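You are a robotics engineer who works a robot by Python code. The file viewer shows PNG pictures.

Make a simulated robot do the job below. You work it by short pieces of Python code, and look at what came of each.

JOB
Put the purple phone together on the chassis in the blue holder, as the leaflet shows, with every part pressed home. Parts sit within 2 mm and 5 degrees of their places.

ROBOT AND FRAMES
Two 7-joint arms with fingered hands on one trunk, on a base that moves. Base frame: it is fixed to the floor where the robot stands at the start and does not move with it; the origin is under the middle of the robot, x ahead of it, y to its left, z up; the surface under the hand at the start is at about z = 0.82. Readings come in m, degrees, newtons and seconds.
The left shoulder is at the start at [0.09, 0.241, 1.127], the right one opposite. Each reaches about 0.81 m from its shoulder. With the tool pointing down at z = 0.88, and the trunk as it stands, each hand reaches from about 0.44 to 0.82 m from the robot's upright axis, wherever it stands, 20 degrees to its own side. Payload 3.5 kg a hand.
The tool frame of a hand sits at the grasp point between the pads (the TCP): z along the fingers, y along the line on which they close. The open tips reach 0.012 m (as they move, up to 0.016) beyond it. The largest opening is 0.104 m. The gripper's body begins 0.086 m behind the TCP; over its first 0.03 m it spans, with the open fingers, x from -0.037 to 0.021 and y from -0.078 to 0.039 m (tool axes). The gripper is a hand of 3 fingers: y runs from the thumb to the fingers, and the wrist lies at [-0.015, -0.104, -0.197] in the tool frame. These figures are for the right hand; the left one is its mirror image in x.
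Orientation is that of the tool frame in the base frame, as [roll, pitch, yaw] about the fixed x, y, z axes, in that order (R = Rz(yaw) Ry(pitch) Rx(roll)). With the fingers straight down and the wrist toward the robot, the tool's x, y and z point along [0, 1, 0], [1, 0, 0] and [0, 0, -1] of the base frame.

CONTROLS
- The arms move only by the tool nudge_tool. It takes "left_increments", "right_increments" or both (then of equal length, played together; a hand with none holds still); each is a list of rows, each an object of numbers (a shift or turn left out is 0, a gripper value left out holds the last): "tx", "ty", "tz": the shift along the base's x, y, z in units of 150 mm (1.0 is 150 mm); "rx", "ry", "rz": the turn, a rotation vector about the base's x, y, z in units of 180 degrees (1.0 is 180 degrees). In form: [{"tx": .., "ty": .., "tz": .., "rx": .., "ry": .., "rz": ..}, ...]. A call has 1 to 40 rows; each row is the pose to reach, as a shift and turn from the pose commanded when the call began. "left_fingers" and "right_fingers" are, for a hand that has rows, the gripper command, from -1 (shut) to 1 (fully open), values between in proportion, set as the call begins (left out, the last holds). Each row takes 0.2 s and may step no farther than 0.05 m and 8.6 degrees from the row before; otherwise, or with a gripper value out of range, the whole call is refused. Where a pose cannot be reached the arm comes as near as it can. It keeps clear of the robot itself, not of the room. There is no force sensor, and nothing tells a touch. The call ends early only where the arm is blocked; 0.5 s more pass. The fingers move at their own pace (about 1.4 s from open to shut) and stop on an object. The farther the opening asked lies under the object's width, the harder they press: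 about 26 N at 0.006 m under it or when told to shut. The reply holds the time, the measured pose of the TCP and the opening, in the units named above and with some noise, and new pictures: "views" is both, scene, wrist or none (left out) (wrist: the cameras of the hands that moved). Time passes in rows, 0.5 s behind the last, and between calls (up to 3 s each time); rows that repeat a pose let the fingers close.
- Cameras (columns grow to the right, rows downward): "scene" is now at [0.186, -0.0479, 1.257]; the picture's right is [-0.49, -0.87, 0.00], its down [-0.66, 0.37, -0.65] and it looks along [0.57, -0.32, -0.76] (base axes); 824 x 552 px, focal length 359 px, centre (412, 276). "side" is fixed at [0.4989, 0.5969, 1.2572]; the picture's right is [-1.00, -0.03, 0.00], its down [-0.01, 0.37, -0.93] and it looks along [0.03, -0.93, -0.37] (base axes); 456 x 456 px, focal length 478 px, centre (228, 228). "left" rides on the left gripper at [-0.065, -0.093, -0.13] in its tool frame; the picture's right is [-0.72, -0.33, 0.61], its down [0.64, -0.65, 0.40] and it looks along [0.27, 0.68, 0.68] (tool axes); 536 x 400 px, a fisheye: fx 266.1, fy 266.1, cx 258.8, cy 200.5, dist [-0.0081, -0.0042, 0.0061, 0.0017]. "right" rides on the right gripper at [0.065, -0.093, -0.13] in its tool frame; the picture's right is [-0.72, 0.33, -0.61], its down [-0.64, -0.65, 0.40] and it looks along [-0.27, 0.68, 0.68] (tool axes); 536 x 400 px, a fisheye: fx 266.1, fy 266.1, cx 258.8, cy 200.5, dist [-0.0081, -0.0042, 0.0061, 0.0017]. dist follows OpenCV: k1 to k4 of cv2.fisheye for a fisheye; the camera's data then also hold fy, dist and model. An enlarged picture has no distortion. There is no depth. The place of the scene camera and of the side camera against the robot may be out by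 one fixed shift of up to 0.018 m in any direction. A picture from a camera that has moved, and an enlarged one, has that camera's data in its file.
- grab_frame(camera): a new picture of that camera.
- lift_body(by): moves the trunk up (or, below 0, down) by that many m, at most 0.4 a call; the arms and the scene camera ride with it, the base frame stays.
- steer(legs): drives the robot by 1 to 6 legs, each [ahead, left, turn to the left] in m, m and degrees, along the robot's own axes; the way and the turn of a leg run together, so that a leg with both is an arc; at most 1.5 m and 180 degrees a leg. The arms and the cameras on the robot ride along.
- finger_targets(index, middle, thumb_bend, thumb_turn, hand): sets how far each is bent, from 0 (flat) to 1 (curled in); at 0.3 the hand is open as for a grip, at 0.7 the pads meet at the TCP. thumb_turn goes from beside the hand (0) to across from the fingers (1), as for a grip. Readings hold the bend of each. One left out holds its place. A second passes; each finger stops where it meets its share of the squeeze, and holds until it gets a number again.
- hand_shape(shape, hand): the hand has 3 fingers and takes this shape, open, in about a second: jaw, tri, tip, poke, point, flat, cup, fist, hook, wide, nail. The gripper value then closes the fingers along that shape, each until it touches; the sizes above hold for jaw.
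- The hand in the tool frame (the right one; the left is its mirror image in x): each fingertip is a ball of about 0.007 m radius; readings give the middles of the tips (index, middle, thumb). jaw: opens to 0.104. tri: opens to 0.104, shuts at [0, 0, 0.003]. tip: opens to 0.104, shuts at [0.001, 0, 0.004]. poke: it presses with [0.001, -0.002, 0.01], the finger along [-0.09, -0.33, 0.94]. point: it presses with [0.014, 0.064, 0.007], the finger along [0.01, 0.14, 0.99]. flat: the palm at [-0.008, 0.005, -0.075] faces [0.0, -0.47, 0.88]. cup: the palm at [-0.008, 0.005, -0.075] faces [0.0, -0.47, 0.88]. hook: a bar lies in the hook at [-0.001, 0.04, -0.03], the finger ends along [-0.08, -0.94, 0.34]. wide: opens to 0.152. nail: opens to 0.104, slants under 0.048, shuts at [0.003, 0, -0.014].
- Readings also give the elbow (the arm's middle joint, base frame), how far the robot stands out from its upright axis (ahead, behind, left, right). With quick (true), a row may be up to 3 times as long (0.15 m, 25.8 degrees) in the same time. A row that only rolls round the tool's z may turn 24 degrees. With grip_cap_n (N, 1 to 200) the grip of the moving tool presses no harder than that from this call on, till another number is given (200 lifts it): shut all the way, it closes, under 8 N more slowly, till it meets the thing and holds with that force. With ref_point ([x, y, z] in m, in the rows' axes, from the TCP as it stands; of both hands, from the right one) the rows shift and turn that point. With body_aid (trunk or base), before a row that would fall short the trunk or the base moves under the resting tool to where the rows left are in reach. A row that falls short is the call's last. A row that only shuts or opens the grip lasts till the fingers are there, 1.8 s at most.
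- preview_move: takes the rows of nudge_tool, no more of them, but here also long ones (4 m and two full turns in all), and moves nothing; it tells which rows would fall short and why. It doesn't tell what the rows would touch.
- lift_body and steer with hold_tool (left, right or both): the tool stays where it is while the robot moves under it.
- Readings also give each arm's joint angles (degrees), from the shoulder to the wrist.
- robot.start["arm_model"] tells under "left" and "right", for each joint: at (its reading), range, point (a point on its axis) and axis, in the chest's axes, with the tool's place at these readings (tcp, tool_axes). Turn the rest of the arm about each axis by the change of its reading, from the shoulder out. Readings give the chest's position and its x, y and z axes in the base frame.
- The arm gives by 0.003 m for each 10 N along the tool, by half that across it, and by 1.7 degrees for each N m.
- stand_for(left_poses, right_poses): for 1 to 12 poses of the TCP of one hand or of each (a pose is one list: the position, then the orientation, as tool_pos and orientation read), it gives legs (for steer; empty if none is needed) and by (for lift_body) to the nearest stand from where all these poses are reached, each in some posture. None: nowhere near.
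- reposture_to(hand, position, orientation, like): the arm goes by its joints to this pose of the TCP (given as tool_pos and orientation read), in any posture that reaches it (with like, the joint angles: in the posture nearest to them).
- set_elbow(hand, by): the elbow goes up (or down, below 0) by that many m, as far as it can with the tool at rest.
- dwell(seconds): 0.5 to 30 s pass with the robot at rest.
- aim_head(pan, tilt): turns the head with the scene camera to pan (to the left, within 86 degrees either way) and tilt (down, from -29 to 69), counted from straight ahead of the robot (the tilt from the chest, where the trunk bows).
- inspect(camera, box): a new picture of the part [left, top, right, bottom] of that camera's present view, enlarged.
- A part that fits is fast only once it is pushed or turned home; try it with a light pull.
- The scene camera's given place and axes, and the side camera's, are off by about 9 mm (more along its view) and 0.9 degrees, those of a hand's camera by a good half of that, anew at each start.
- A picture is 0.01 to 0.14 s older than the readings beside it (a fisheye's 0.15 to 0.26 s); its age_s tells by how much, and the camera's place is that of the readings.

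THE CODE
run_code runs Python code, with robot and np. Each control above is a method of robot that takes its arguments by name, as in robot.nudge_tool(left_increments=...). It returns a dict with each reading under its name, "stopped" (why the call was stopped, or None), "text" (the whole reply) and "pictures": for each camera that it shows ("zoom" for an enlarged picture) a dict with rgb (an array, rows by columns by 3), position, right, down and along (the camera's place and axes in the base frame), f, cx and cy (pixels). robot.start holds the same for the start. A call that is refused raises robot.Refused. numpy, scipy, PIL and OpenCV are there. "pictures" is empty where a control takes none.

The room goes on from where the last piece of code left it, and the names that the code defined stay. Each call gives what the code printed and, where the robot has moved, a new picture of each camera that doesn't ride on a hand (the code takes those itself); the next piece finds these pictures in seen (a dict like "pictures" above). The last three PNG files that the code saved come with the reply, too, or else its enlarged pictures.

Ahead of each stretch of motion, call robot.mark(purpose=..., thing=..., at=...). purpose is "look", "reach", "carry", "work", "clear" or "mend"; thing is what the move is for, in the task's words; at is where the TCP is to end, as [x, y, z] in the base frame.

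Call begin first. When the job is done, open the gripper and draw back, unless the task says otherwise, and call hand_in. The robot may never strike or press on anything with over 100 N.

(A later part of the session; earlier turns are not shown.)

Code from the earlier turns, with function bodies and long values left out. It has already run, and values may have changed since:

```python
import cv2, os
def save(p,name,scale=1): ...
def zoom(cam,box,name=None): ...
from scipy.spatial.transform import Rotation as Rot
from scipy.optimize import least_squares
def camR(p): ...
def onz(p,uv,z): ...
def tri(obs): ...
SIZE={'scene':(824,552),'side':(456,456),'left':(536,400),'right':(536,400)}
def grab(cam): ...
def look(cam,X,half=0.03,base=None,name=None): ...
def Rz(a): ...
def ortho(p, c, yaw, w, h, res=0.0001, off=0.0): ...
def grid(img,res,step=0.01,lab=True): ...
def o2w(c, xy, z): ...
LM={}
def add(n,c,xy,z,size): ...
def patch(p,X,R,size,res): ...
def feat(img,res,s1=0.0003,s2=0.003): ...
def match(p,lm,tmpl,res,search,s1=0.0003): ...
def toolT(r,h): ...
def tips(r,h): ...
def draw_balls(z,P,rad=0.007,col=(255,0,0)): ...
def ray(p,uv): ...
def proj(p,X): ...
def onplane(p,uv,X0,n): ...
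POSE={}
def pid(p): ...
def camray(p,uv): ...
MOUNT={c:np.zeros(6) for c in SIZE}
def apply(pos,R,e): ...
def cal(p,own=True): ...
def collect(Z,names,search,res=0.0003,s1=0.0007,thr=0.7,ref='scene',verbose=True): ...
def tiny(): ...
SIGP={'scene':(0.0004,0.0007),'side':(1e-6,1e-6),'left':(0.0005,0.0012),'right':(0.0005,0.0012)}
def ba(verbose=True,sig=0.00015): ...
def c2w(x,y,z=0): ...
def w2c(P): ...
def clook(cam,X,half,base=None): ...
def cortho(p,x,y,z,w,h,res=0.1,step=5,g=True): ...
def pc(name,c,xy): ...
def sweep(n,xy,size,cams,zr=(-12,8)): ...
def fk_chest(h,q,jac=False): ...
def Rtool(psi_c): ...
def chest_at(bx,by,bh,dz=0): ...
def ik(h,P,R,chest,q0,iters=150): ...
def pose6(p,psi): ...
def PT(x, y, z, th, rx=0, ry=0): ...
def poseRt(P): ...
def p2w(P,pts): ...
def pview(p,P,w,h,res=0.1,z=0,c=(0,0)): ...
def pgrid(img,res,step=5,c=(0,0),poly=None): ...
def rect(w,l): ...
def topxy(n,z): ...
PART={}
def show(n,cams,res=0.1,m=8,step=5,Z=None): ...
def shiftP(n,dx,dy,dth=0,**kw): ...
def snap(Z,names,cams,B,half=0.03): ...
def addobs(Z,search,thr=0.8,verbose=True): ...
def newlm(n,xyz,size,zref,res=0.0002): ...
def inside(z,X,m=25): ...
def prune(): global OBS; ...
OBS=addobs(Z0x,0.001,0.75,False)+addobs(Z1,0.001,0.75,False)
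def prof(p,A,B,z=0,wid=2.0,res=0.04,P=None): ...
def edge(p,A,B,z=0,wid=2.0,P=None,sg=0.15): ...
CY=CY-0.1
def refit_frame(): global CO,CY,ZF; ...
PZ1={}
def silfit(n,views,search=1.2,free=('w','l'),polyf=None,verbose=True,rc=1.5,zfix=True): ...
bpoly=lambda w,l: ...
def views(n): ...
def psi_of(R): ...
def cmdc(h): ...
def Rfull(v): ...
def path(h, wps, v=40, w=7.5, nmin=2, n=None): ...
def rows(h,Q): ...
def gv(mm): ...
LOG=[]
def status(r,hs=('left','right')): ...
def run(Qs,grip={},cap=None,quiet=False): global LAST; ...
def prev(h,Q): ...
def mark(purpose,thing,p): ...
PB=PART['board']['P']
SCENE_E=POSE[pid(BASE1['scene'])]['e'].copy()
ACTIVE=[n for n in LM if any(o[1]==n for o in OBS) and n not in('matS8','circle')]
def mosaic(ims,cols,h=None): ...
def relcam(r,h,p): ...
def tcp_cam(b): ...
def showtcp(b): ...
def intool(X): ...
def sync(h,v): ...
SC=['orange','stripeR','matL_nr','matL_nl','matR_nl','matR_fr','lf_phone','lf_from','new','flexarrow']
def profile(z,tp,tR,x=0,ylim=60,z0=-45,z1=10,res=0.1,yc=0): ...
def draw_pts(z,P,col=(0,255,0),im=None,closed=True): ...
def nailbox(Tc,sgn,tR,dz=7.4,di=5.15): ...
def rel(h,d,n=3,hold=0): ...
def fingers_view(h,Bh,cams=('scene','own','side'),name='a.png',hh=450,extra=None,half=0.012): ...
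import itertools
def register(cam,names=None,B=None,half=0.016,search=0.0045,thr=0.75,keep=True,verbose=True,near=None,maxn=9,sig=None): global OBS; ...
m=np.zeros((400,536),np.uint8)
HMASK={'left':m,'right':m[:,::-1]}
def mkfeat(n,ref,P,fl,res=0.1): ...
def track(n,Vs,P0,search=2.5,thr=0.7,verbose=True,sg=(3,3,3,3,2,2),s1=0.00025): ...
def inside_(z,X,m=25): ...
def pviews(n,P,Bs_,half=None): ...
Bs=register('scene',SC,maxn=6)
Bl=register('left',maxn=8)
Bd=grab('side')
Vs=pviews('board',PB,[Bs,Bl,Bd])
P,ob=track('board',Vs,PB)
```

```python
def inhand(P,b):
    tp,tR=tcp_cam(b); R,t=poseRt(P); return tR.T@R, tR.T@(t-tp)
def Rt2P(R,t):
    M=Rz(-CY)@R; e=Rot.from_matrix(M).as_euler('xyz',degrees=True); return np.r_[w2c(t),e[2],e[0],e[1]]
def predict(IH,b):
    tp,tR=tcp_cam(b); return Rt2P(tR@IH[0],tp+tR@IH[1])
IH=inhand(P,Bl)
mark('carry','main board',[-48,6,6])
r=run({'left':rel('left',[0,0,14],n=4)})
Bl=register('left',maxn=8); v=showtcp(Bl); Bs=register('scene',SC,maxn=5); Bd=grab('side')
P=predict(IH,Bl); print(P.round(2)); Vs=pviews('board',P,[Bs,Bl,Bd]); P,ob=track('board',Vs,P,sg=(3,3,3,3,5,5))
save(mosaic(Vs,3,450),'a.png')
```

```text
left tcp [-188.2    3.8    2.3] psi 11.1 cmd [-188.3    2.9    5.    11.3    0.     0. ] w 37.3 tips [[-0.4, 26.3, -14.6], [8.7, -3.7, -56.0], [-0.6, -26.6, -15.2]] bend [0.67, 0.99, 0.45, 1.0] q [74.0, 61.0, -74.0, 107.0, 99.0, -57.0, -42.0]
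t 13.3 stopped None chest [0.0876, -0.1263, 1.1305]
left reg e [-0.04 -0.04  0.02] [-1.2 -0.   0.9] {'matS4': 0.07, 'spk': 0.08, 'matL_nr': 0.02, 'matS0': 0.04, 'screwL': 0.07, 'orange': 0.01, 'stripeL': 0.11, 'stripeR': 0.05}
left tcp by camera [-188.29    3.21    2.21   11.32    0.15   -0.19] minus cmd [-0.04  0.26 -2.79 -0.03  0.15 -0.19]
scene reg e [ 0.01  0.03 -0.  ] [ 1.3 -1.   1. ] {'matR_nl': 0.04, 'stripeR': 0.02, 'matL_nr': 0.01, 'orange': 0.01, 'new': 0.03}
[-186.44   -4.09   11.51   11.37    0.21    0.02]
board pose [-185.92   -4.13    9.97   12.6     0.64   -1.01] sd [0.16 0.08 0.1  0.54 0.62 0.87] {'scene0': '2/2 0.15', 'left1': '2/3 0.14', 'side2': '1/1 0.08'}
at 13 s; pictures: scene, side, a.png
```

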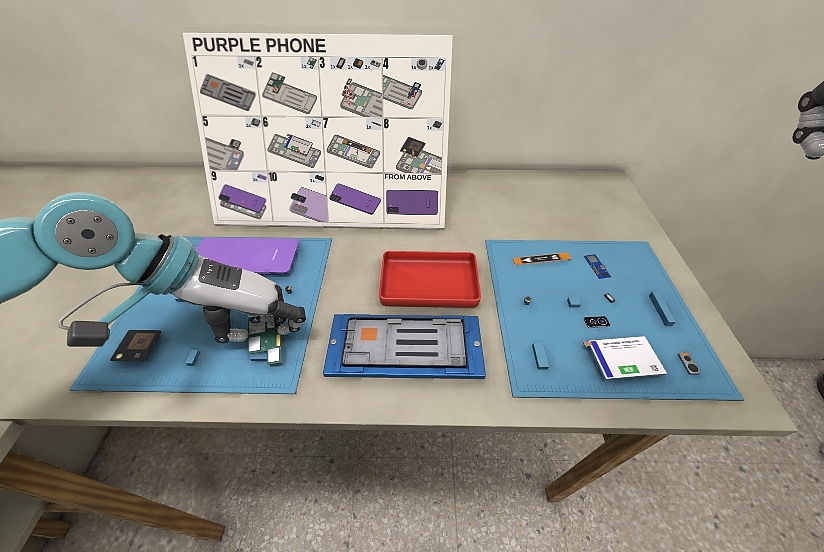

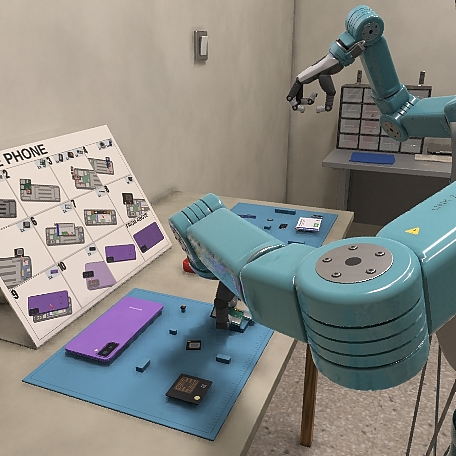

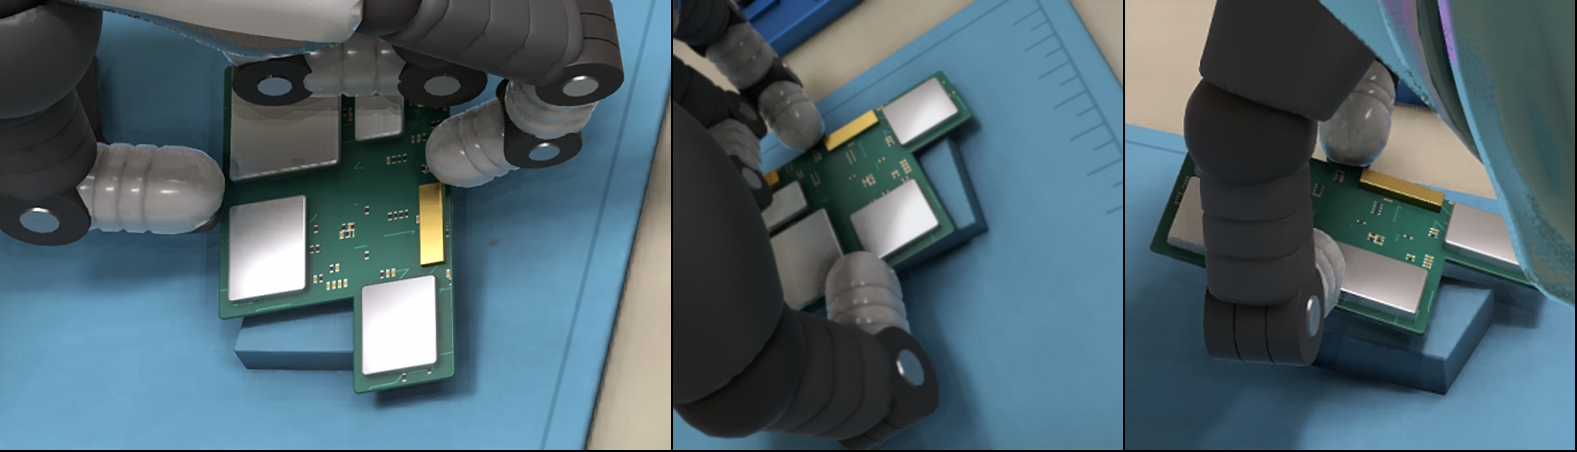

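```python
def Pabout(P,piv,drx=0,dry=0,dth=0):
    R,t=poseRt(P); X=p2w(P,piv)[0]; R2=R@Rot.from_euler('xyz',[drx,dry,dth],degrees=True).as_matrix()
    return Rt2P(R2,X-R2@np.array(piv)/1000)
P0=predict(IH,Bl)
for a in (6,12,18):
    P,ob=track('board',Vs,Pabout(P0,[0,6.5,0],a),sg=(3,3,3,3,5,5))
tiny()
```

```text
board pose [-186.54   -3.57    8.21   10.85   14.63   -1.85] sd [0.03 0.03 0.05 0.12 0.2  0.23] {'scene0': '7/13 0.28', 'left1': '7/12 0.28', 'side2': '2/4 0.34'}
board pose [-186.56   -3.55    8.18   10.91   14.69   -1.76] sd [0.03 0.04 0.05 0.12 0.19 0.23] {'scene0': '7/13 0.26', 'left1': '7/12 0.29', 'side2': '1/2 0.26'}
board pose [-186.56   -3.55    8.18   10.91   14.71   -1.76] sd [0.03 0.04 0.05 0.12 0.19 0.23] {'scene0': '7/13 0.25', 'left1': '7/12 0.29', 'side2': '1/2 0.26'}
at 13 s; pictures: t.png
```

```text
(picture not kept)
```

```python
r=robot.dwell(seconds=1.0); LAST=r; status(r,['left'])
Bl=register('left',maxn=8); v=showtcp(Bl); Bs=register('scene',SC,maxn=5); Bd=grab('side')
Vs=pviews('board',P,[Bs,Bl,Bd]); P,ob=track('board',Vs,P,sg=(3,3,3,3,5,5))
for Vi in Vs: track('board',[Vi],P,sg=(3,3,3,3,5,5))
tp,tR=tcp_cam(Bl); T=tp+np.array(LAST['left_fingertips'])@tR.T
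ims=[]
for i in (2,0):
    for b in (Bs,Bl,Bd): ims.append(clook(b['cam'],T[i]-[0,0,.005],0.011 if b is not Bd else 0.016,b))
save(mosaic(ims,3,450),'a.png')
```

```text
left tcp [-188.2    3.8    2.3] psi 11.2 cmd [-188.3    2.9    5.    11.3    0.     0. ] w 37.3 tips [[-0.4, 26.3, -14.6], [8.7, -3.7, -56.0], [-0.6, -26.6, -15.2]] bend [0.67, 0.99, 0.45, 1.0] q [74.0, 61.0, -74.0, 107.0, 99.0, -57.0, -42.0]
t 14.3 stopped None chest [0.0876, -0.1263, 1.1305]
left reg e [-0.03 -0.02  0.01] [-1.7 -0.4  0.4] {'matS4': 0.06, 'spk': 0.08, 'matL_nr': 0.02, 'matS0': 0.03, 'screwL': 0.08, 'orange': 0.02, 'stripeL': 0.12, 'stripeR': 0.05}
left tcp by camera [-188.28    3.22    3.03   11.32    0.09   -0.19] minus cmd [-0.03  0.27 -1.97 -0.03  0.09 -0.19]
scene reg e [ 0.01  0.03 -0.  ] [ 1.3 -1.   1. ] {'matR_nl': 0.04, 'stripeR': 0.02, 'matL_nr': 0.01, 'orange': 0.01, 'new': 0.03}
board pose [-186.44   -3.64    8.67   11.12   13.93   -1.24] sd [0.03 0.03 0.04 0.11 0.19 0.21] {'scene0': '8/13 0.22', 'left1': '11/13 0.18', 'side2': '7/7 0.17'}
board pose [-187.29   -2.58    6.93   11.62   13.5    -0.74] sd [0.56 0.7  1.16 0.18 0.44 0.44] {'scene0': '11/13 0.09'}
board pose [-185.88   -3.09    7.76   10.89   14.13   -1.74] sd [0.2  0.16 0.3  0.18 0.27 0.37] {'left0': '11/13 0.13'}
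board pose [-187.54   -4.01    9.3    10.56   11.75   -1.97] sd [1.68 0.66 1.1  0.25 0.32 0.3 ] {'side0': '6/6 0.08'}
at 14 s; pictures: scene, side, a.png
```

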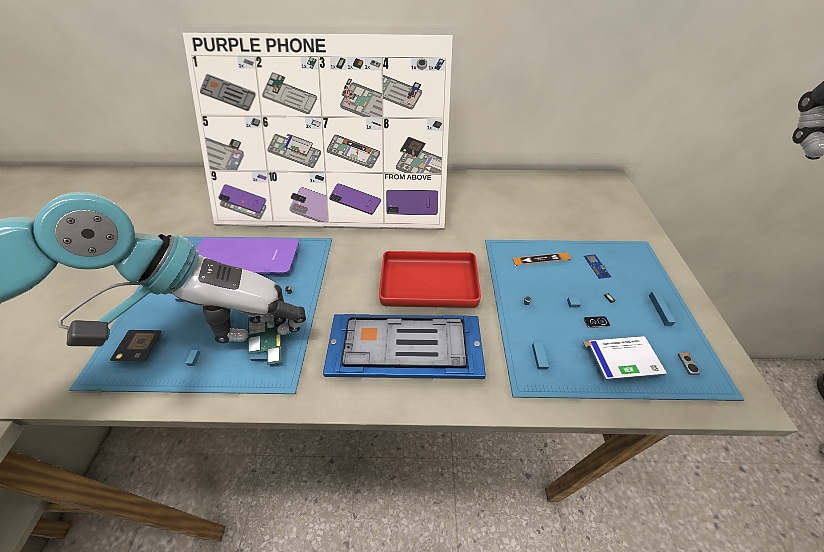

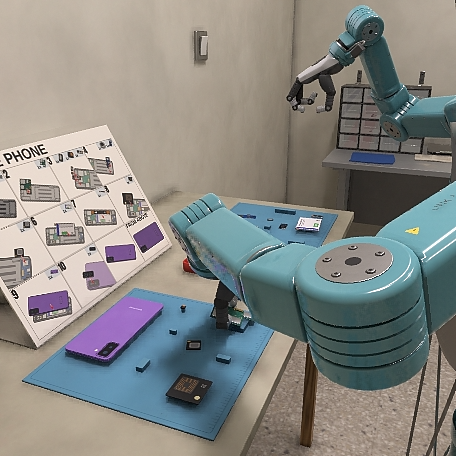

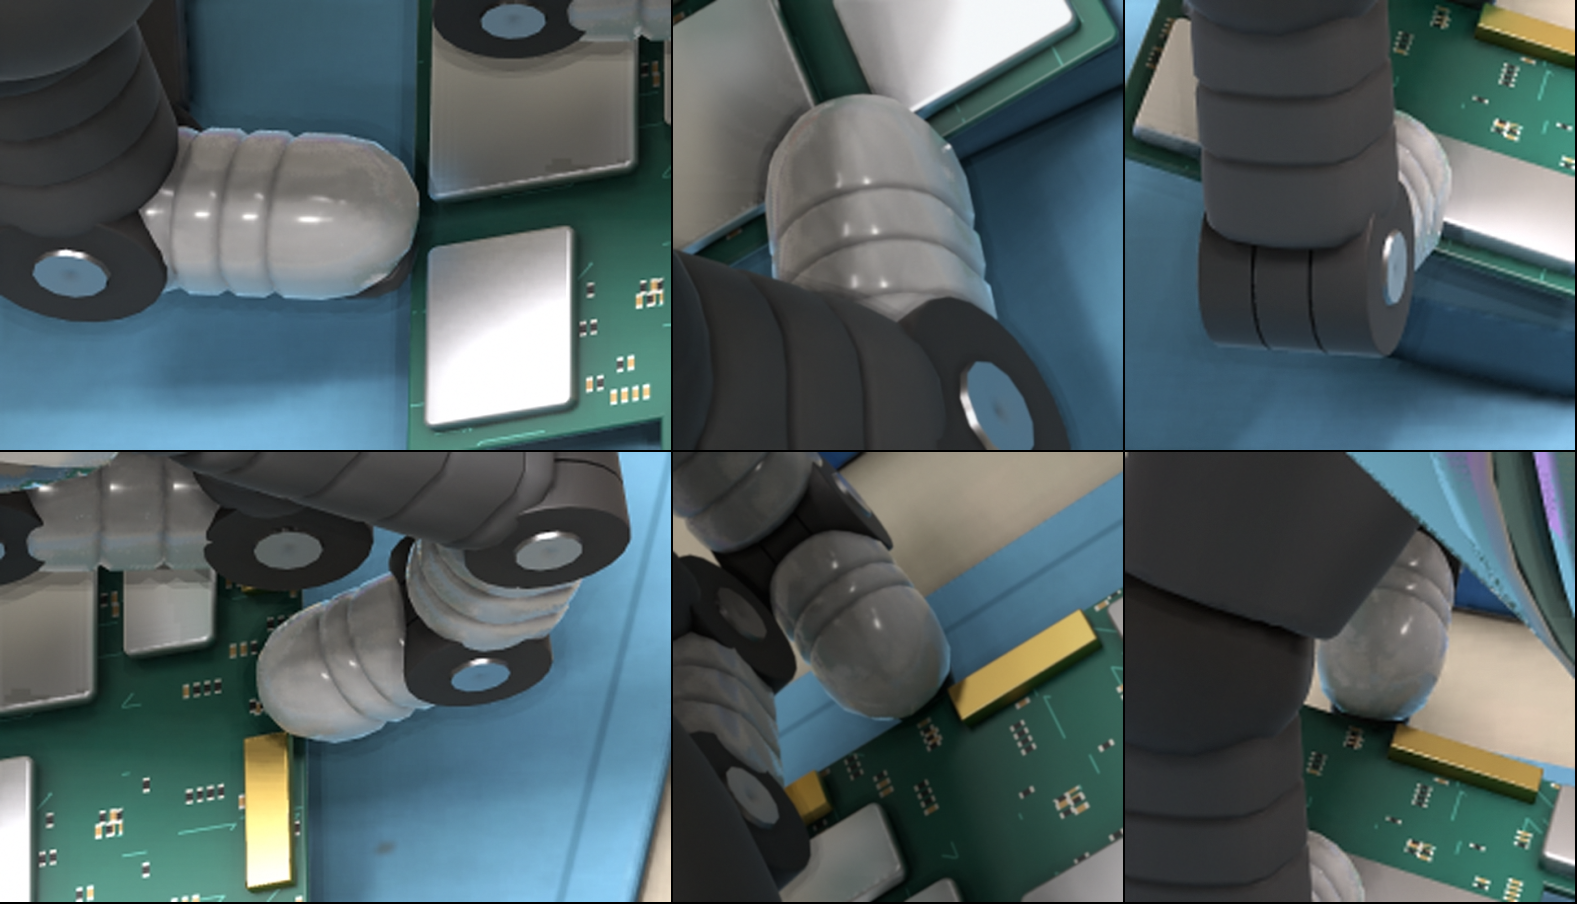

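```python
def track(n,Vs,P0,search=2.5,thr=0.7,verbose=True,sg=(3,3,3,3,3,3),s1=0.00025):
    P=np.array(P0,float); P00=P.copy(); F=PART[n]['F']; sg=np.array(sg,float)
    for it,sr in enumerate((search,max(search/2.5,0.8),0.6)):
        ob=[];R,t=poseRt(P)
        for vi,z in enumerate(Vs):
            for fi,f in enumerate(F):
                X=p2w(P,f['p'])[0]
                if not inside_(z,X,12): continue
                uv,sc,off=match(z,dict(X=X,R=R),f['t'],f['res'],sr/1000,s1)
                if sc>thr: ob.append((vi,fi,ray(z,uv)[0],sc))
        if not ob: print('no match'); return P,[]
        O=np.array([Vs[o[0]]['position'] for o in ob]);D=np.array([o[2] for o in ob]);L=np.array([F[o[1]]['p'] for o in ob]);W=np.array([(0.6 if Vs[o[0]]['cam']=='side' else 1)*F[o[1]].get('w',1) for o in ob])
        def res(P):
            c=p2w(P,L)-O; return (c-D*(c*D).sum(1,keepdims=True))*1000
        for fs in ((1.0,0.4,0.15) if it==0 else (0.3,0.12)):
            def fun(P):
                r=res(P)*W[:,None]; nr=np.linalg.norm(r,axis=1,keepdims=True)/fs+1e-9
                return np.r_[(r/0.08*np.sqrt(np.log1p(nr**2))/nr).ravel(),(P-P00)/sg]
            s=least_squares(fun,P); P=s.x
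    e=np.linalg.norm(res(P),axis=1)
    if verbose:
        sd=np.sqrt(np.diag(np.linalg.inv(s.jac.T@s.jac)))
        print(n,'pose',P.round(2),'sd',sd.round(2),{Vs[vi]['cam']+str(vi):'%d/%d %.2f'%(sum(e[i]<0.3 for i,o in enumerate(ob) if o[0]==vi),sum(o[0]==vi for o in ob),np.median([e[i] for i,o in enumerate(ob) if o[0]==vi] or [0])) for vi in range(len(Vs))})
    return P,ob
P00=PT(-186.08,-4.3,-0.25,11.35)
mkfeat('board',cal(PZ1['board','scene']),P00,[(2.3,-3,0,4),(11.5,-1.5,0,4.5),(0,-13,0,4),(0,-10,0,2.5),(11.5,10,0,4.5),(17.5,7,0,4),(15.5,13.5,0,3.5),(19.3,15.7,0,3),(12.5,-33.3,0,2.2),(17,-33,0,2.2),(5.7,0.5,0,2.5),(5.7,-8.3,0,2.5),(9.5,-12.5,0,2.5),(4.2,10,0,3),(-3.3,-11.5,0,2.5),(14,31,0,2.2),(17.5,32.5,0,3),(12,-5,0,3),
  (-6.5,4,1.75,5),(-6.5,-11.5,1.75,5),(-18,-11.5,1.75,5),(-18,4,1.75,5),(-18,31.5,1.75,5),(6.5,-16,1.75,5),(17,-30,1.75,5),(6.5,-30,1.75,5)],res=0.08)
for f in PART['board']['F']: f['w']=0.25 if f['p'][2]>0 else 1
P,ob=track('board',Vs,P,search=1.2,s1=0.0002)
IH=inhand(P,Bl)
def goal_for(P,v,piv,target,dth):
    # hand pose that takes part point piv to target, turning by dth about z
    X=w2c(p2w(P,piv)[0]); d=Rz(dth)@(v[:3]-X); return np.r_[np.array(target)+d,v[3]+dth]
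def yaw_of(P):
    R=Rz(-CY)@poseRt(P)[0]; return np.degrees(np.arctan2(R[1,0],R[0,0]))
G=goal_for(P,v,[0,6.5,-0.45],[-47.95,6.15,17.5],-yaw_of(P)); print(G, w2c(p2w(P,[[0,6.5,-0.45],[3.4,-34.7,-0.9],[21.5,-34.7,-0.9]])))
c=cmdc('left'); G[:2]+=c[:2]-v[:2]; G[3]+=c[3]-v[3]
mark('carry','main board',G)
r=run({'left':path('left',[[c[0]+8,c[1],G[2]+7,c[3]-1],[G[0]-25,G[1],G[2]+8,G[3]+1],G],v=25)})
tiny()
```

```text
board pose [-186.44   -3.71    8.71   11.31   14.01   -1.17] sd [0.02 0.03 0.05 0.1  0.15 0.25] {'scene0': '18/21 0.03', 'left1': '19/20 0.08', 'side2': '11/11 0.07'}
[-48.3744   6.8891  10.6923   0.0091] [[-187.7221    2.5756    9.842 ]
 [-176.3615  -35.8074   -0.4964]
 [-158.6167  -32.258    -0.1276]]
left tcp [-48.2   4.4   9.1] psi 0.0 cmd [-48.3   6.6  10.7   0.    0.    0. ] w 37.0 tips [[-0.4, 26.3, -14.6], [8.7, -3.7, -56.0], [-0.6, -26.6, -15.2]] bend [0.67, 0.99, 0.45, 1.0] q [78.0, 38.0, -77.0, 102.0, 92.0, -60.0, -34.0]
t 16.6 stopped None chest [0.0872, -0.1287, 1.1315]
at 17 s; pictures: scene, side, t.png
```

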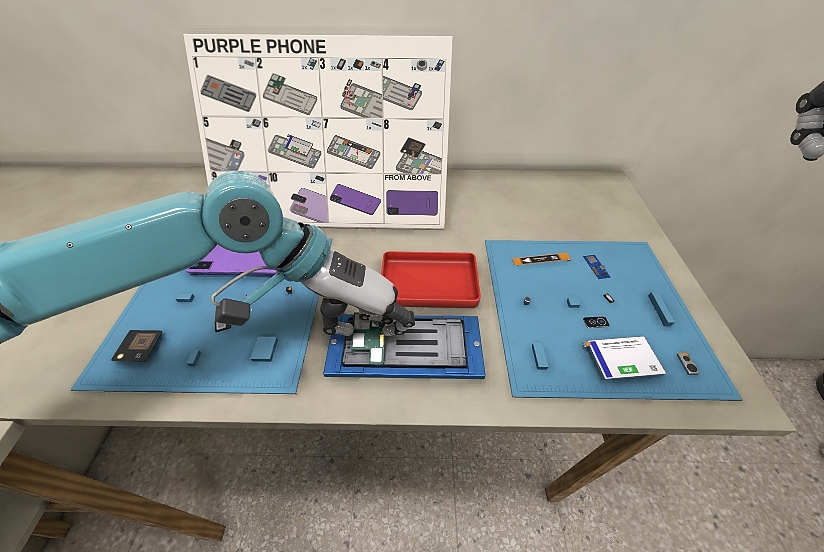

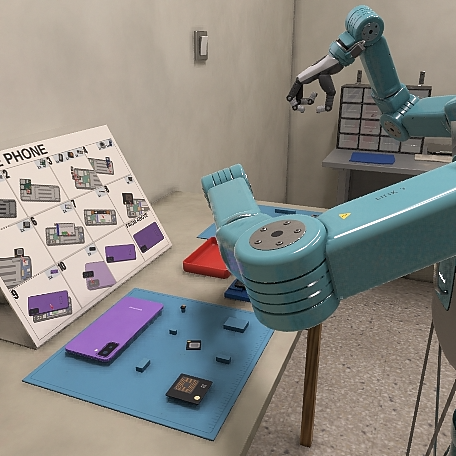

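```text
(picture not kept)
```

```python
SC=['orange','stripeR','screwR','matL_nr','matL_nl','matR_nl','matR_fr','lf_phone','lf_from','new','flexarrow']
def measure(h,n,IH=None,P=None,extra=(),search=2.5,s1=0.0002,maxn=8,sg=(3,3,3,3,3,3),thr=0.7):
    global Bs,Bd,Bh,v,Vs
    Bh=register(h,maxn=maxn); v=showtcp(Bh); Bs=register('scene',SC,maxn=5,verbose=False); Bd=grab('side')
    if P is None: P=predict(IH,Bh); print('predicted',P.round(2))
    Vs=pviews(n,P,[Bs,Bh,Bd]+list(extra)); P,ob=track(n,Vs,P,search=search,s1=s1,sg=sg,thr=thr); return P
def outline(n,P,z=0):
    q=PART[n]; pl=q.get('poly',rect(q['w'],q['l'])); return p2w(P,[(a,b,z) for a,b in pl])
P=measure('left','board',IH)
print(w2c(outline('board',P,-0.9)).round(2), w2c(p2w(P,[0,6.5,-0.45])).round(2), yaw_of(P))
save(mosaic([draw_pts(z,outline('board',P)) for z in Vs],3,560),'a.png')
```

```text
left reg e [-0.04 -0.07  0.02] [-0.1 -0.3  0.9] {'matL_nr': 0.05, 'screwL': 0.03, 'dot': 0.12, 'stripeR': 0.06, 'screwR': 0.24, 'matR_nl': 0.03, 'matS9': 0.07, 'matS10': 0.03, 'new': 0.04}
left tcp by camera [-48.98   4.75   9.9    0.1    0.12  -0.24] minus cmd [-0.64 -1.88 -0.79  0.07  0.12 -0.24]
predicted [-48.53  -2.41  15.57   0.09  14.07  -1.21]
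board pose [-48.52  -2.38  15.48   0.12  15.09  -0.88] sd [0.02 0.03 0.07 0.15 0.26 0.39] {'scene0': '15/19 0.05', 'left1': '17/18 0.08', 'side2': '0/0 0.00'}
[[-69.94 -17.95  10.03]
 [-45.04 -17.9   10.41]
 [-44.93 -35.67   5.62]
 [-26.78 -35.63   5.89]
 [-27.2   31.44  23.98]
 [-70.24  31.34  23.32]] [[-48.56   4.02  16.73]] 0.12094561477687857
at 17 s; pictures: a.png
```

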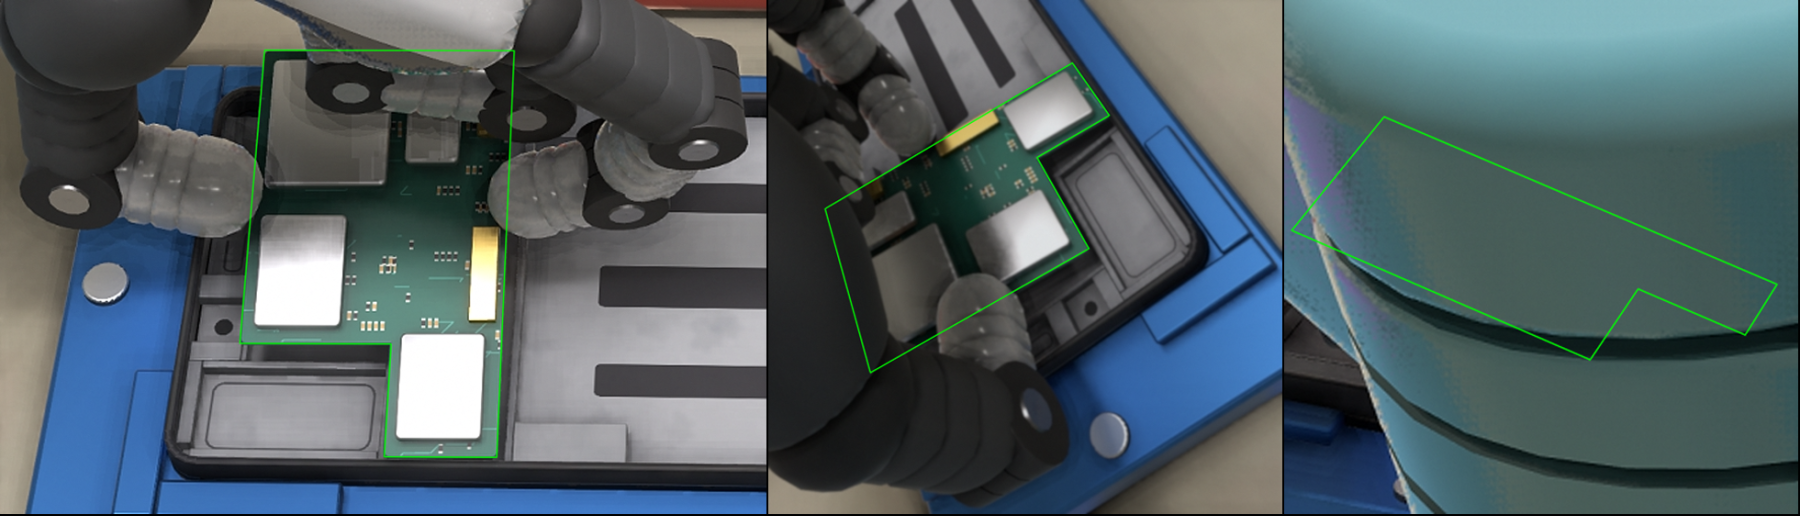

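```python
IH=inhand(P,Bh)
r=robot.dwell(seconds=1.0); LAST=r; status(r,['left'])
P=measure('left','board',IH)
print(w2c(outline('board',P,-0.9)).round(2), w2c(p2w(P,[0,6.5,-0.45])).round(2), yaw_of(P)); tiny()
```

```text
left tcp [-48.5   4.5   9.3] psi 0.1 cmd [-48.3   6.6  10.7   0.    0.    0. ] w 37.0 tips [[-0.4, 26.3, -14.6], [8.7, -3.7, -56.0], [-0.6, -26.6, -15.2]] bend [0.67, 0.99, 0.45, 1.0] q [78.0, 38.0, -77.0, 102.0, 92.0, -60.0, -34.0]
t 17.6 stopped None chest [0.0872, -0.1287, 1.1315]
left reg e [-0.02 -0.09  0.01] [-0.2 -0.4  0.5] {'matL_nr': 0.04, 'screwL': 0.03, 'dot': 0.11, 'stripeR': 0.06, 'screwR': 0.23, 'matR_nl': 0.03, 'matS9': 0.06, 'matS10': 0.02, 'new': 0.03}
left tcp by camera [-49.11   4.73  10.45   0.11   0.14  -0.27] minus cmd [-0.76 -1.9  -0.24  0.08  0.14 -0.27]
predicted [-48.65  -2.4   16.02   0.13  15.12  -0.91]
board pose [-48.67  -2.41  16.02   0.04  14.92  -1.22] sd [0.02 0.03 0.06 0.14 0.19 0.32] {'scene0': '15/19 0.04', 'left1': '17/19 0.06', 'side2': '0/0 0.00'}
[[-70.08 -17.98  10.49]
 [-45.18 -17.96  11.02]
 [-45.07 -35.74   6.29]
 [-26.92 -35.73   6.67]
 [-27.35  31.39  24.55]
 [-70.39  31.36  23.63]] [[-48.71   3.98  17.26]] 0.041499304209904345
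at 18 s; pictures: scene, side, t.png
```

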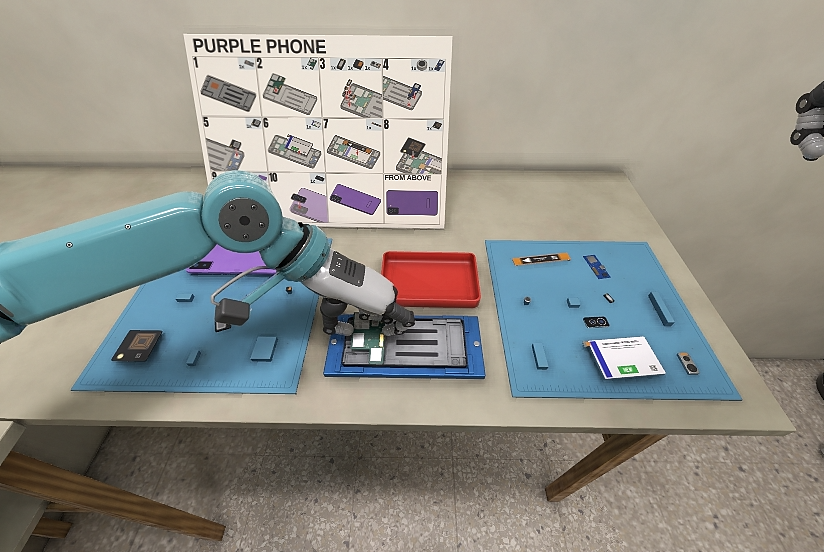

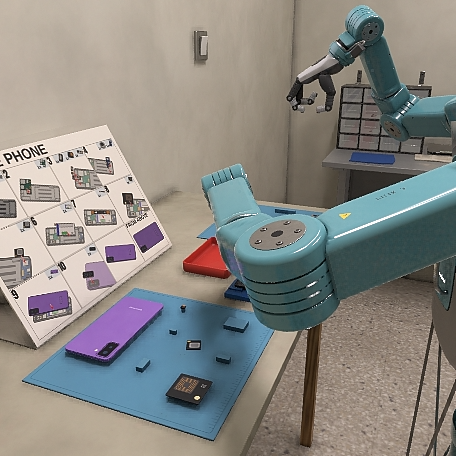

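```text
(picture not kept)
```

```python
IH=inhand(P,Bh)
r=run({'left':rel('left',[0.75,2.15,-1.5,-0.05],n=3)})
P=measure('left','board',IH)
print(w2c(outline('board',P,-0.9)).round(2), w2c(p2w(P,[0,6.5,-0.45])).round(2), yaw_of(P)); tiny()
```

```text
left tcp [-46.4   9.2   6.6] psi 0.0 cmd [-47.6   8.8   9.2  -0.    0.    0. ] w 37.0 tips [[-0.4, 26.3, -14.6], [8.7, -3.7, -56.0], [-0.6, -26.6, -15.2]] bend [0.67, 0.99, 0.45, 1.0] q [78.0, 37.0, -77.0, 101.0, 92.0, -60.0, -34.0]
t 18.4 stopped None chest [0.0872, -0.1287, 1.1315]
left reg e [-0.06 -0.09  0.02] [-1.3  0.1 -0.7] {'matL_nr': 0.03, 'screwL': 0.04, 'dot': 0.12, 'stripeR': 0.06, 'screwR': 0.24, 'matR_nl': 0.04, 'matS9': 0.07, 'matS10': 0.02, 'new': 0.03}
left tcp by camera [-47.58   7.8    8.86   0.1    0.13  -0.27] minus cmd [ 0.01 -0.97 -0.33  0.11  0.13 -0.27]
predicted [-47.15   0.66  14.43   0.03  14.9   -1.21]
board pose [-46.87   0.86  14.11  -0.16  14.82  -1.22] sd [0.06 0.06 0.1  0.21 0.29 0.38] {'scene0': '0/10 0.52', 'left1': '17/18 0.11', 'side2': '0/0 0.00'}
[[-68.33 -14.63   8.61]
 [-43.44 -14.7    9.14]
 [-43.39 -32.49   4.43]
 [-25.24 -32.54   4.82]
 [-25.43  34.61  22.59]
 [-68.47  34.73  21.67]] [[-46.88   7.26  15.34]] -0.16205453213012602
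at 18 s; pictures: scene, side, t.png
```

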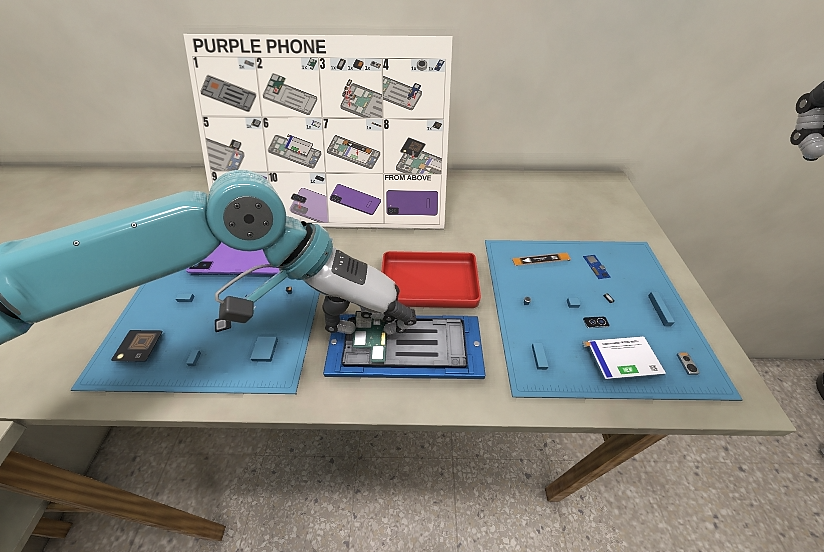

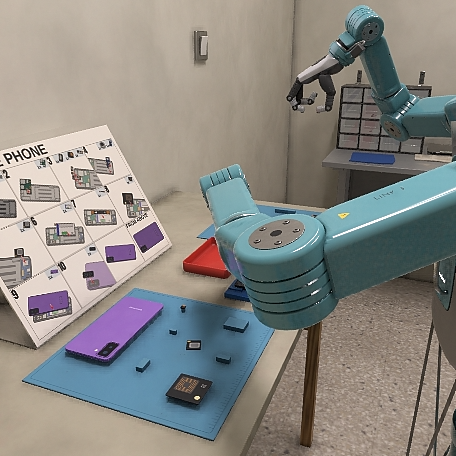

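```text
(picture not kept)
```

```python
r=robot.dwell(seconds=0.5); LAST=r; status(r,['left'])
P=measure('left','board',IH)
print(w2c(outline('board',P,-0.9)).round(2), w2c(p2w(P,[0,6.5,-0.45])).round(2), yaw_of(P)); tiny()
print([ (l[0]['time_s'],l[0]['left_joint angles']) for l in LOG[-4:]], r['left_joint angles'])
```

```text
left tcp [-46.3   9.1   6.6] psi 0.0 cmd [-47.6   8.8   9.2  -0.    0.    0. ] w 37.0 tips [[-0.4, 26.3, -14.6], [8.7, -3.7, -56.0], [-0.6, -26.6, -15.2]] bend [0.67, 0.99, 0.45, 1.0] q [78.0, 37.0, -77.0, 101.0, 92.0, -60.0, -34.0]
t 18.9 stopped None chest [0.0872, -0.1287, 1.1315]
left reg e [-0.05 -0.08  0.02] [-2.   0.1 -0.1] {'matL_nr': 0.05, 'screwL': 0.03, 'dot': 0.12, 'stripeR': 0.05, 'screwR': 0.24, 'matR_nl': 0.04, 'matS9': 0.06, 'matS10': 0.01, 'new': 0.02, 'lens': 0.04}
left tcp by camera [-46.84   8.32   8.95   0.09   0.14  -0.28] minus cmd [ 0.75 -0.46 -0.24  0.1   0.14 -0.28]
predicted [-46.41   1.18  14.53   0.02  14.91  -1.22]
board pose [-46.42   1.18  14.52   0.02  14.95  -1.27] sd [0.02 0.03 0.06 0.12 0.17 0.31] {'scene0': '16/20 0.05', 'left1': '16/18 0.11', 'side2': '0/0 0.00'}
[[-67.82 -14.37   8.96]
 [-42.93 -14.37   9.51]
 [-42.82 -32.14   4.77]
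 [-24.67 -32.14   5.17]
 [-25.08  34.97  23.08]
 [-68.13  34.96  22.12]] [[-46.45   7.57  15.76]] 0.017981033944732317
[(12.2, [73.4, 60.2, -74.9, 106.5, 98.7, -55.3, -42.9]), (13.3, [74.5, 60.7, -74.0, 107.4, 99.4, -56.7, -42.1]), (16.6, [78.5, 38.2, -77.0, 102.4, 92.1, -60.2, -33.7]), (18.4, [78.5, 37.4, -76.9, 101.2, 92.2, -60.3, -34.2])] [78.5, 37.4, -76.9, 101.3, 92.1, -60.2, -34.2]
at 19 s; pictures: scene, side, t.png
```

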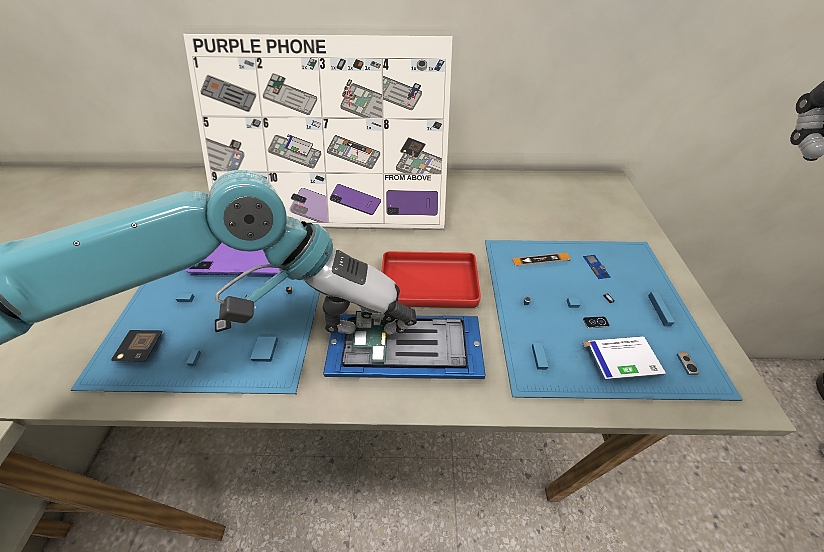

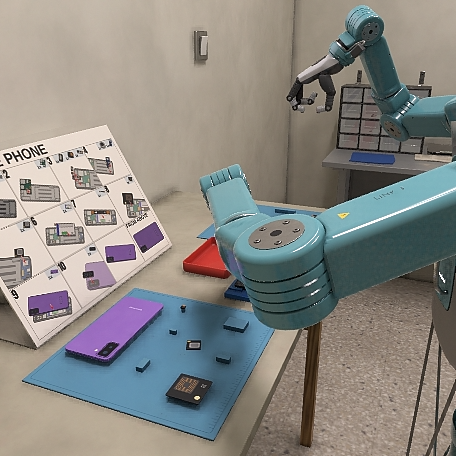

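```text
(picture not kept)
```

```python
IH=inhand(P,Bh)
r=run({'left':rel('left',[-1.5,-1.3,-1.3],n=2,hold=2)})
P=measure('left','board',IH)
print(w2c(outline('board',P,-0.9)).round(2), w2c(p2w(P,[0,6.5,-0.45])).round(2), yaw_of(P)); tiny()
print([(w2c(POSE[k]['pos']).round(2)) for k in POSE if k[0]=='scene'])
```

```text
left tcp [-48.2   8.9   5.9] psi 0.1 cmd [-49.1   7.5   7.9  -0.    0.    0. ] w 37.0 tips [[-0.4, 26.3, -14.6], [8.7, -3.7, -56.0], [-0.6, -26.6, -15.2]] bend [0.67, 0.99, 0.45, 1.0] q [78.0, 38.0, -77.0, 101.0, 92.0, -60.0, -34.0]
t 19.7 stopped None chest [0.0872, -0.1287, 1.1315]
left reg e [ 0.01 -0.05 -0.06] [-1.4  0.2  0.1] {'matL_nr': 0.07, 'screwL': 0.03, 'dot': 0.13, 'stripeR': 0.06, 'screwR': 0.24, 'matR_nl': 0.02, 'matS9': 0.06, 'matS10': 0.01, 'new': 0.01, 'lens': 0.05}
left tcp by camera [-48.52   8.37   7.47   0.1    0.17  -0.27] minus cmd [ 0.57  0.9  -0.42  0.11  0.17 -0.27]
predicted [-48.1    1.23  13.03   0.03  14.98  -1.26]
board pose [-48.11   1.21  13.03  -0.02  14.98  -1.33] sd [0.02 0.03 0.06 0.14 0.18 0.31] {'scene0': '15/19 0.05', 'left1': '16/19 0.07', 'side2': '0/0 0.00'}
[[-69.52 -14.32   7.44]
 [-44.62 -14.33   8.02]
 [-44.52 -32.1    3.27]
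 [-26.37 -32.11   3.69]
 [-26.77  34.99  21.63]
 [-69.81  35.    20.63]] [[-48.14   7.61  14.27]] -0.017243685976617386
[array([ -85.03, -325.32,  424.  ]), array([  21.79, -262.17,  424.4 ]), array([  21.78, -263.03,  426.4 ]), array([  21.75, -261.76,  423.6 ]), array([  21.78, -261.85,  423.6 ]), array([  21.8 , -262.49,  425.3 ])]
at 20 s; pictures: scene, side, t.png
```

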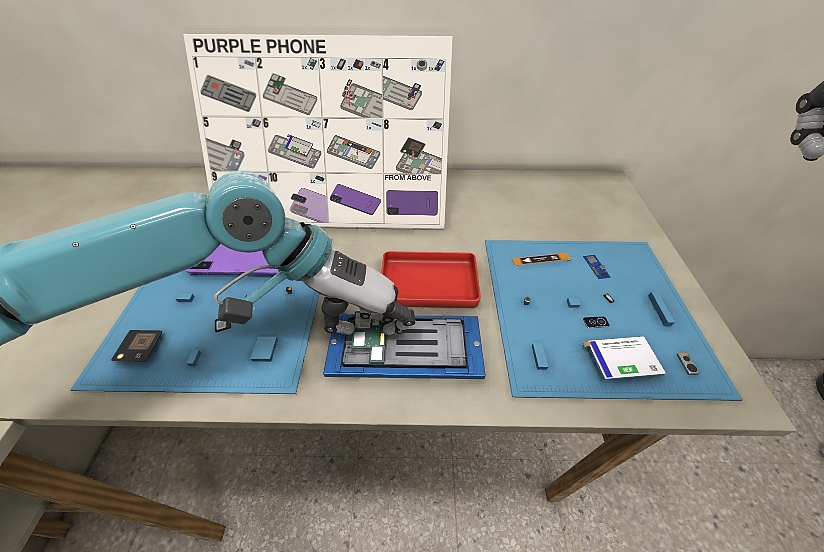

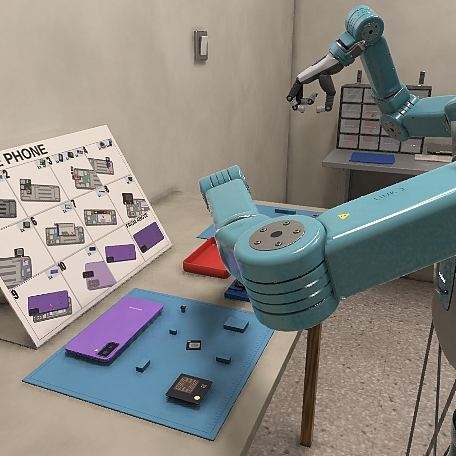

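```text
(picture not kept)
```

```python
IH=inhand(P,Bh)
ERR=[]
def step(h,d,n=2,hold=2,**kw):
    return run({h:rel(h,d,n=n,hold=hold)},quiet=True,**kw)
r=step('left',[0.1,-1.2,-3.2])
P=measure('left','board',IH)
print(w2c(outline('board',P,-0.9)).round(2), w2c(p2w(P,[0,6.5,-0.45])).round(2), yaw_of(P)); tiny()
print(LOG[-2][0]['left_joint angles'],r['left_joint angles'],r['left_tool_pos'])
```

```text
left reg e [-0.   -0.08  0.03] [-0.9  0.5 -0.9] {'matL_nr': 0.1, 'screwL': 0.06, 'dot': 0.19, 'stripeR': 0.1, 'screwR': 0.25, 'matR_nl': 0.02, 'matS9': 0.08, 'matS10': 0.02, 'new': 0.03}
left tcp by camera [-48.53   5.89   4.97   0.09   0.14  -0.26] minus cmd [ 0.46 -0.38  0.28  0.1   0.14 -0.26]
predicted [-48.12  -1.26  10.54  -0.03  14.95  -1.32]
board pose [-48.13  -1.3   10.54   0.07  15.28  -1.09] sd [0.02 0.04 0.07 0.16 0.27 0.4 ] {'scene0': '15/20 0.06', 'left1': '14/18 0.10', 'side2': '0/0 0.00'}
[[-69.54 -16.84   4.96]
 [-44.64 -16.81   5.44]
 [-44.53 -34.56   0.59]
 [-26.38 -34.53   0.93]
 [-26.81  32.47  19.24]
 [-69.86  32.41  18.41]] [[-48.17   5.09  11.82]] 0.07450143878602117
[78.3, 37.7, -76.9, 101.2, 92.2, -60.1, -34.5] [78.0, 37.9, -77.1, 101.7, 91.7, -59.8, -34.3] [0.4846, -0.1957, 0.8372]
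at 21 s; pictures: scene, side, t.png
```

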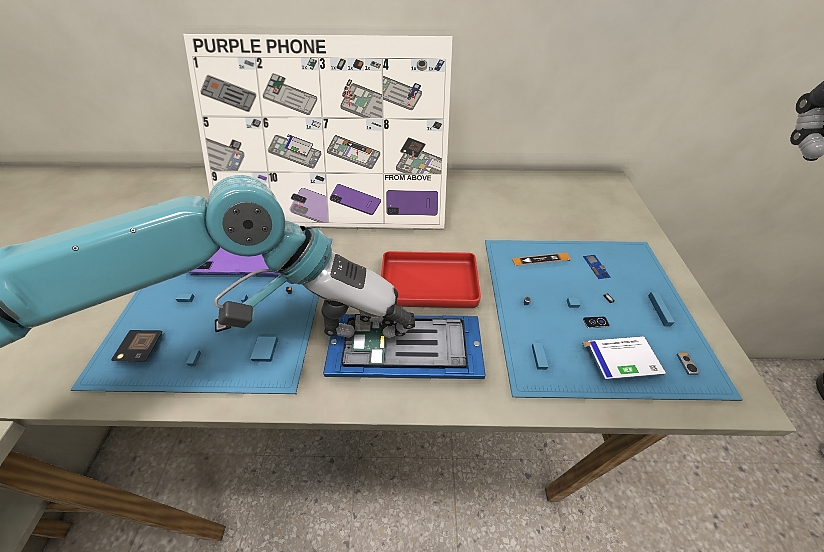

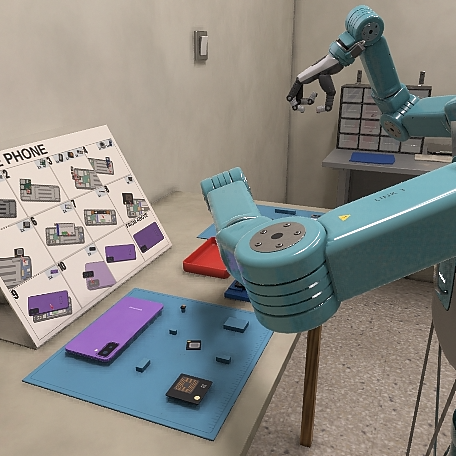

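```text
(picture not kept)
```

```python
IH=inhand(P,Bh)
r=step('left',[0.1,1.15,-5.3],n=3,hold=2)
Bh=register('left',maxn=8,verbose=False); v=showtcp(Bh)
P=measure('left','board',P=Pabout(predict(IH,Bh),[0,6.5,-0.45],-6.5))
print(w2c(outline('board',P,-0.9)).round(2), w2c(p2w(P,[0,6.5,-0.45])).round(2), yaw_of(P))
save(mosaic([draw_pts(z,outline('board',P)) for z in Vs[:2]],2,620),'a.png')
```

```text
left tcp by camera [-47.81   7.11  -0.84   0.08  -0.01  -0.35] minus cmd [ 1.08 -0.31 -0.23  0.1  -0.01 -0.35]
left reg e [ 0.08 -0.08 -0.05] [-2.5  1.2  1.3] {'matL_nr': 0.16, 'screwL': 0.18, 'stripeL': 0.27, 'stripeR': 0.1, 'matR_nl': 0.04, 'matS9': 0.08, 'matS10': 0.04}
left tcp by camera [-47.81   7.11  -0.83   0.08  -0.01  -0.35] minus cmd [ 1.08 -0.31 -0.22  0.1  -0.01 -0.35]
board pose [-47.52  -0.24   5.79   0.03   8.57  -1.54] sd [0.02 0.03 0.06 0.12 0.23 0.36] {'scene0': '18/19 0.03', 'left1': '18/19 0.06', 'side2': '0/0 0.00'}
[[-68.94 -16.26   1.89]
 [-44.05 -16.25   2.56]
 [-43.97 -34.44  -0.18]
 [-25.82 -34.43   0.31]
 [-26.14  34.25  10.65]
 [-69.18  34.23   9.49]] [[-47.54   6.26   6.31]] 0.03040128022151636
at 22 s; pictures: scene, side, a.png
```

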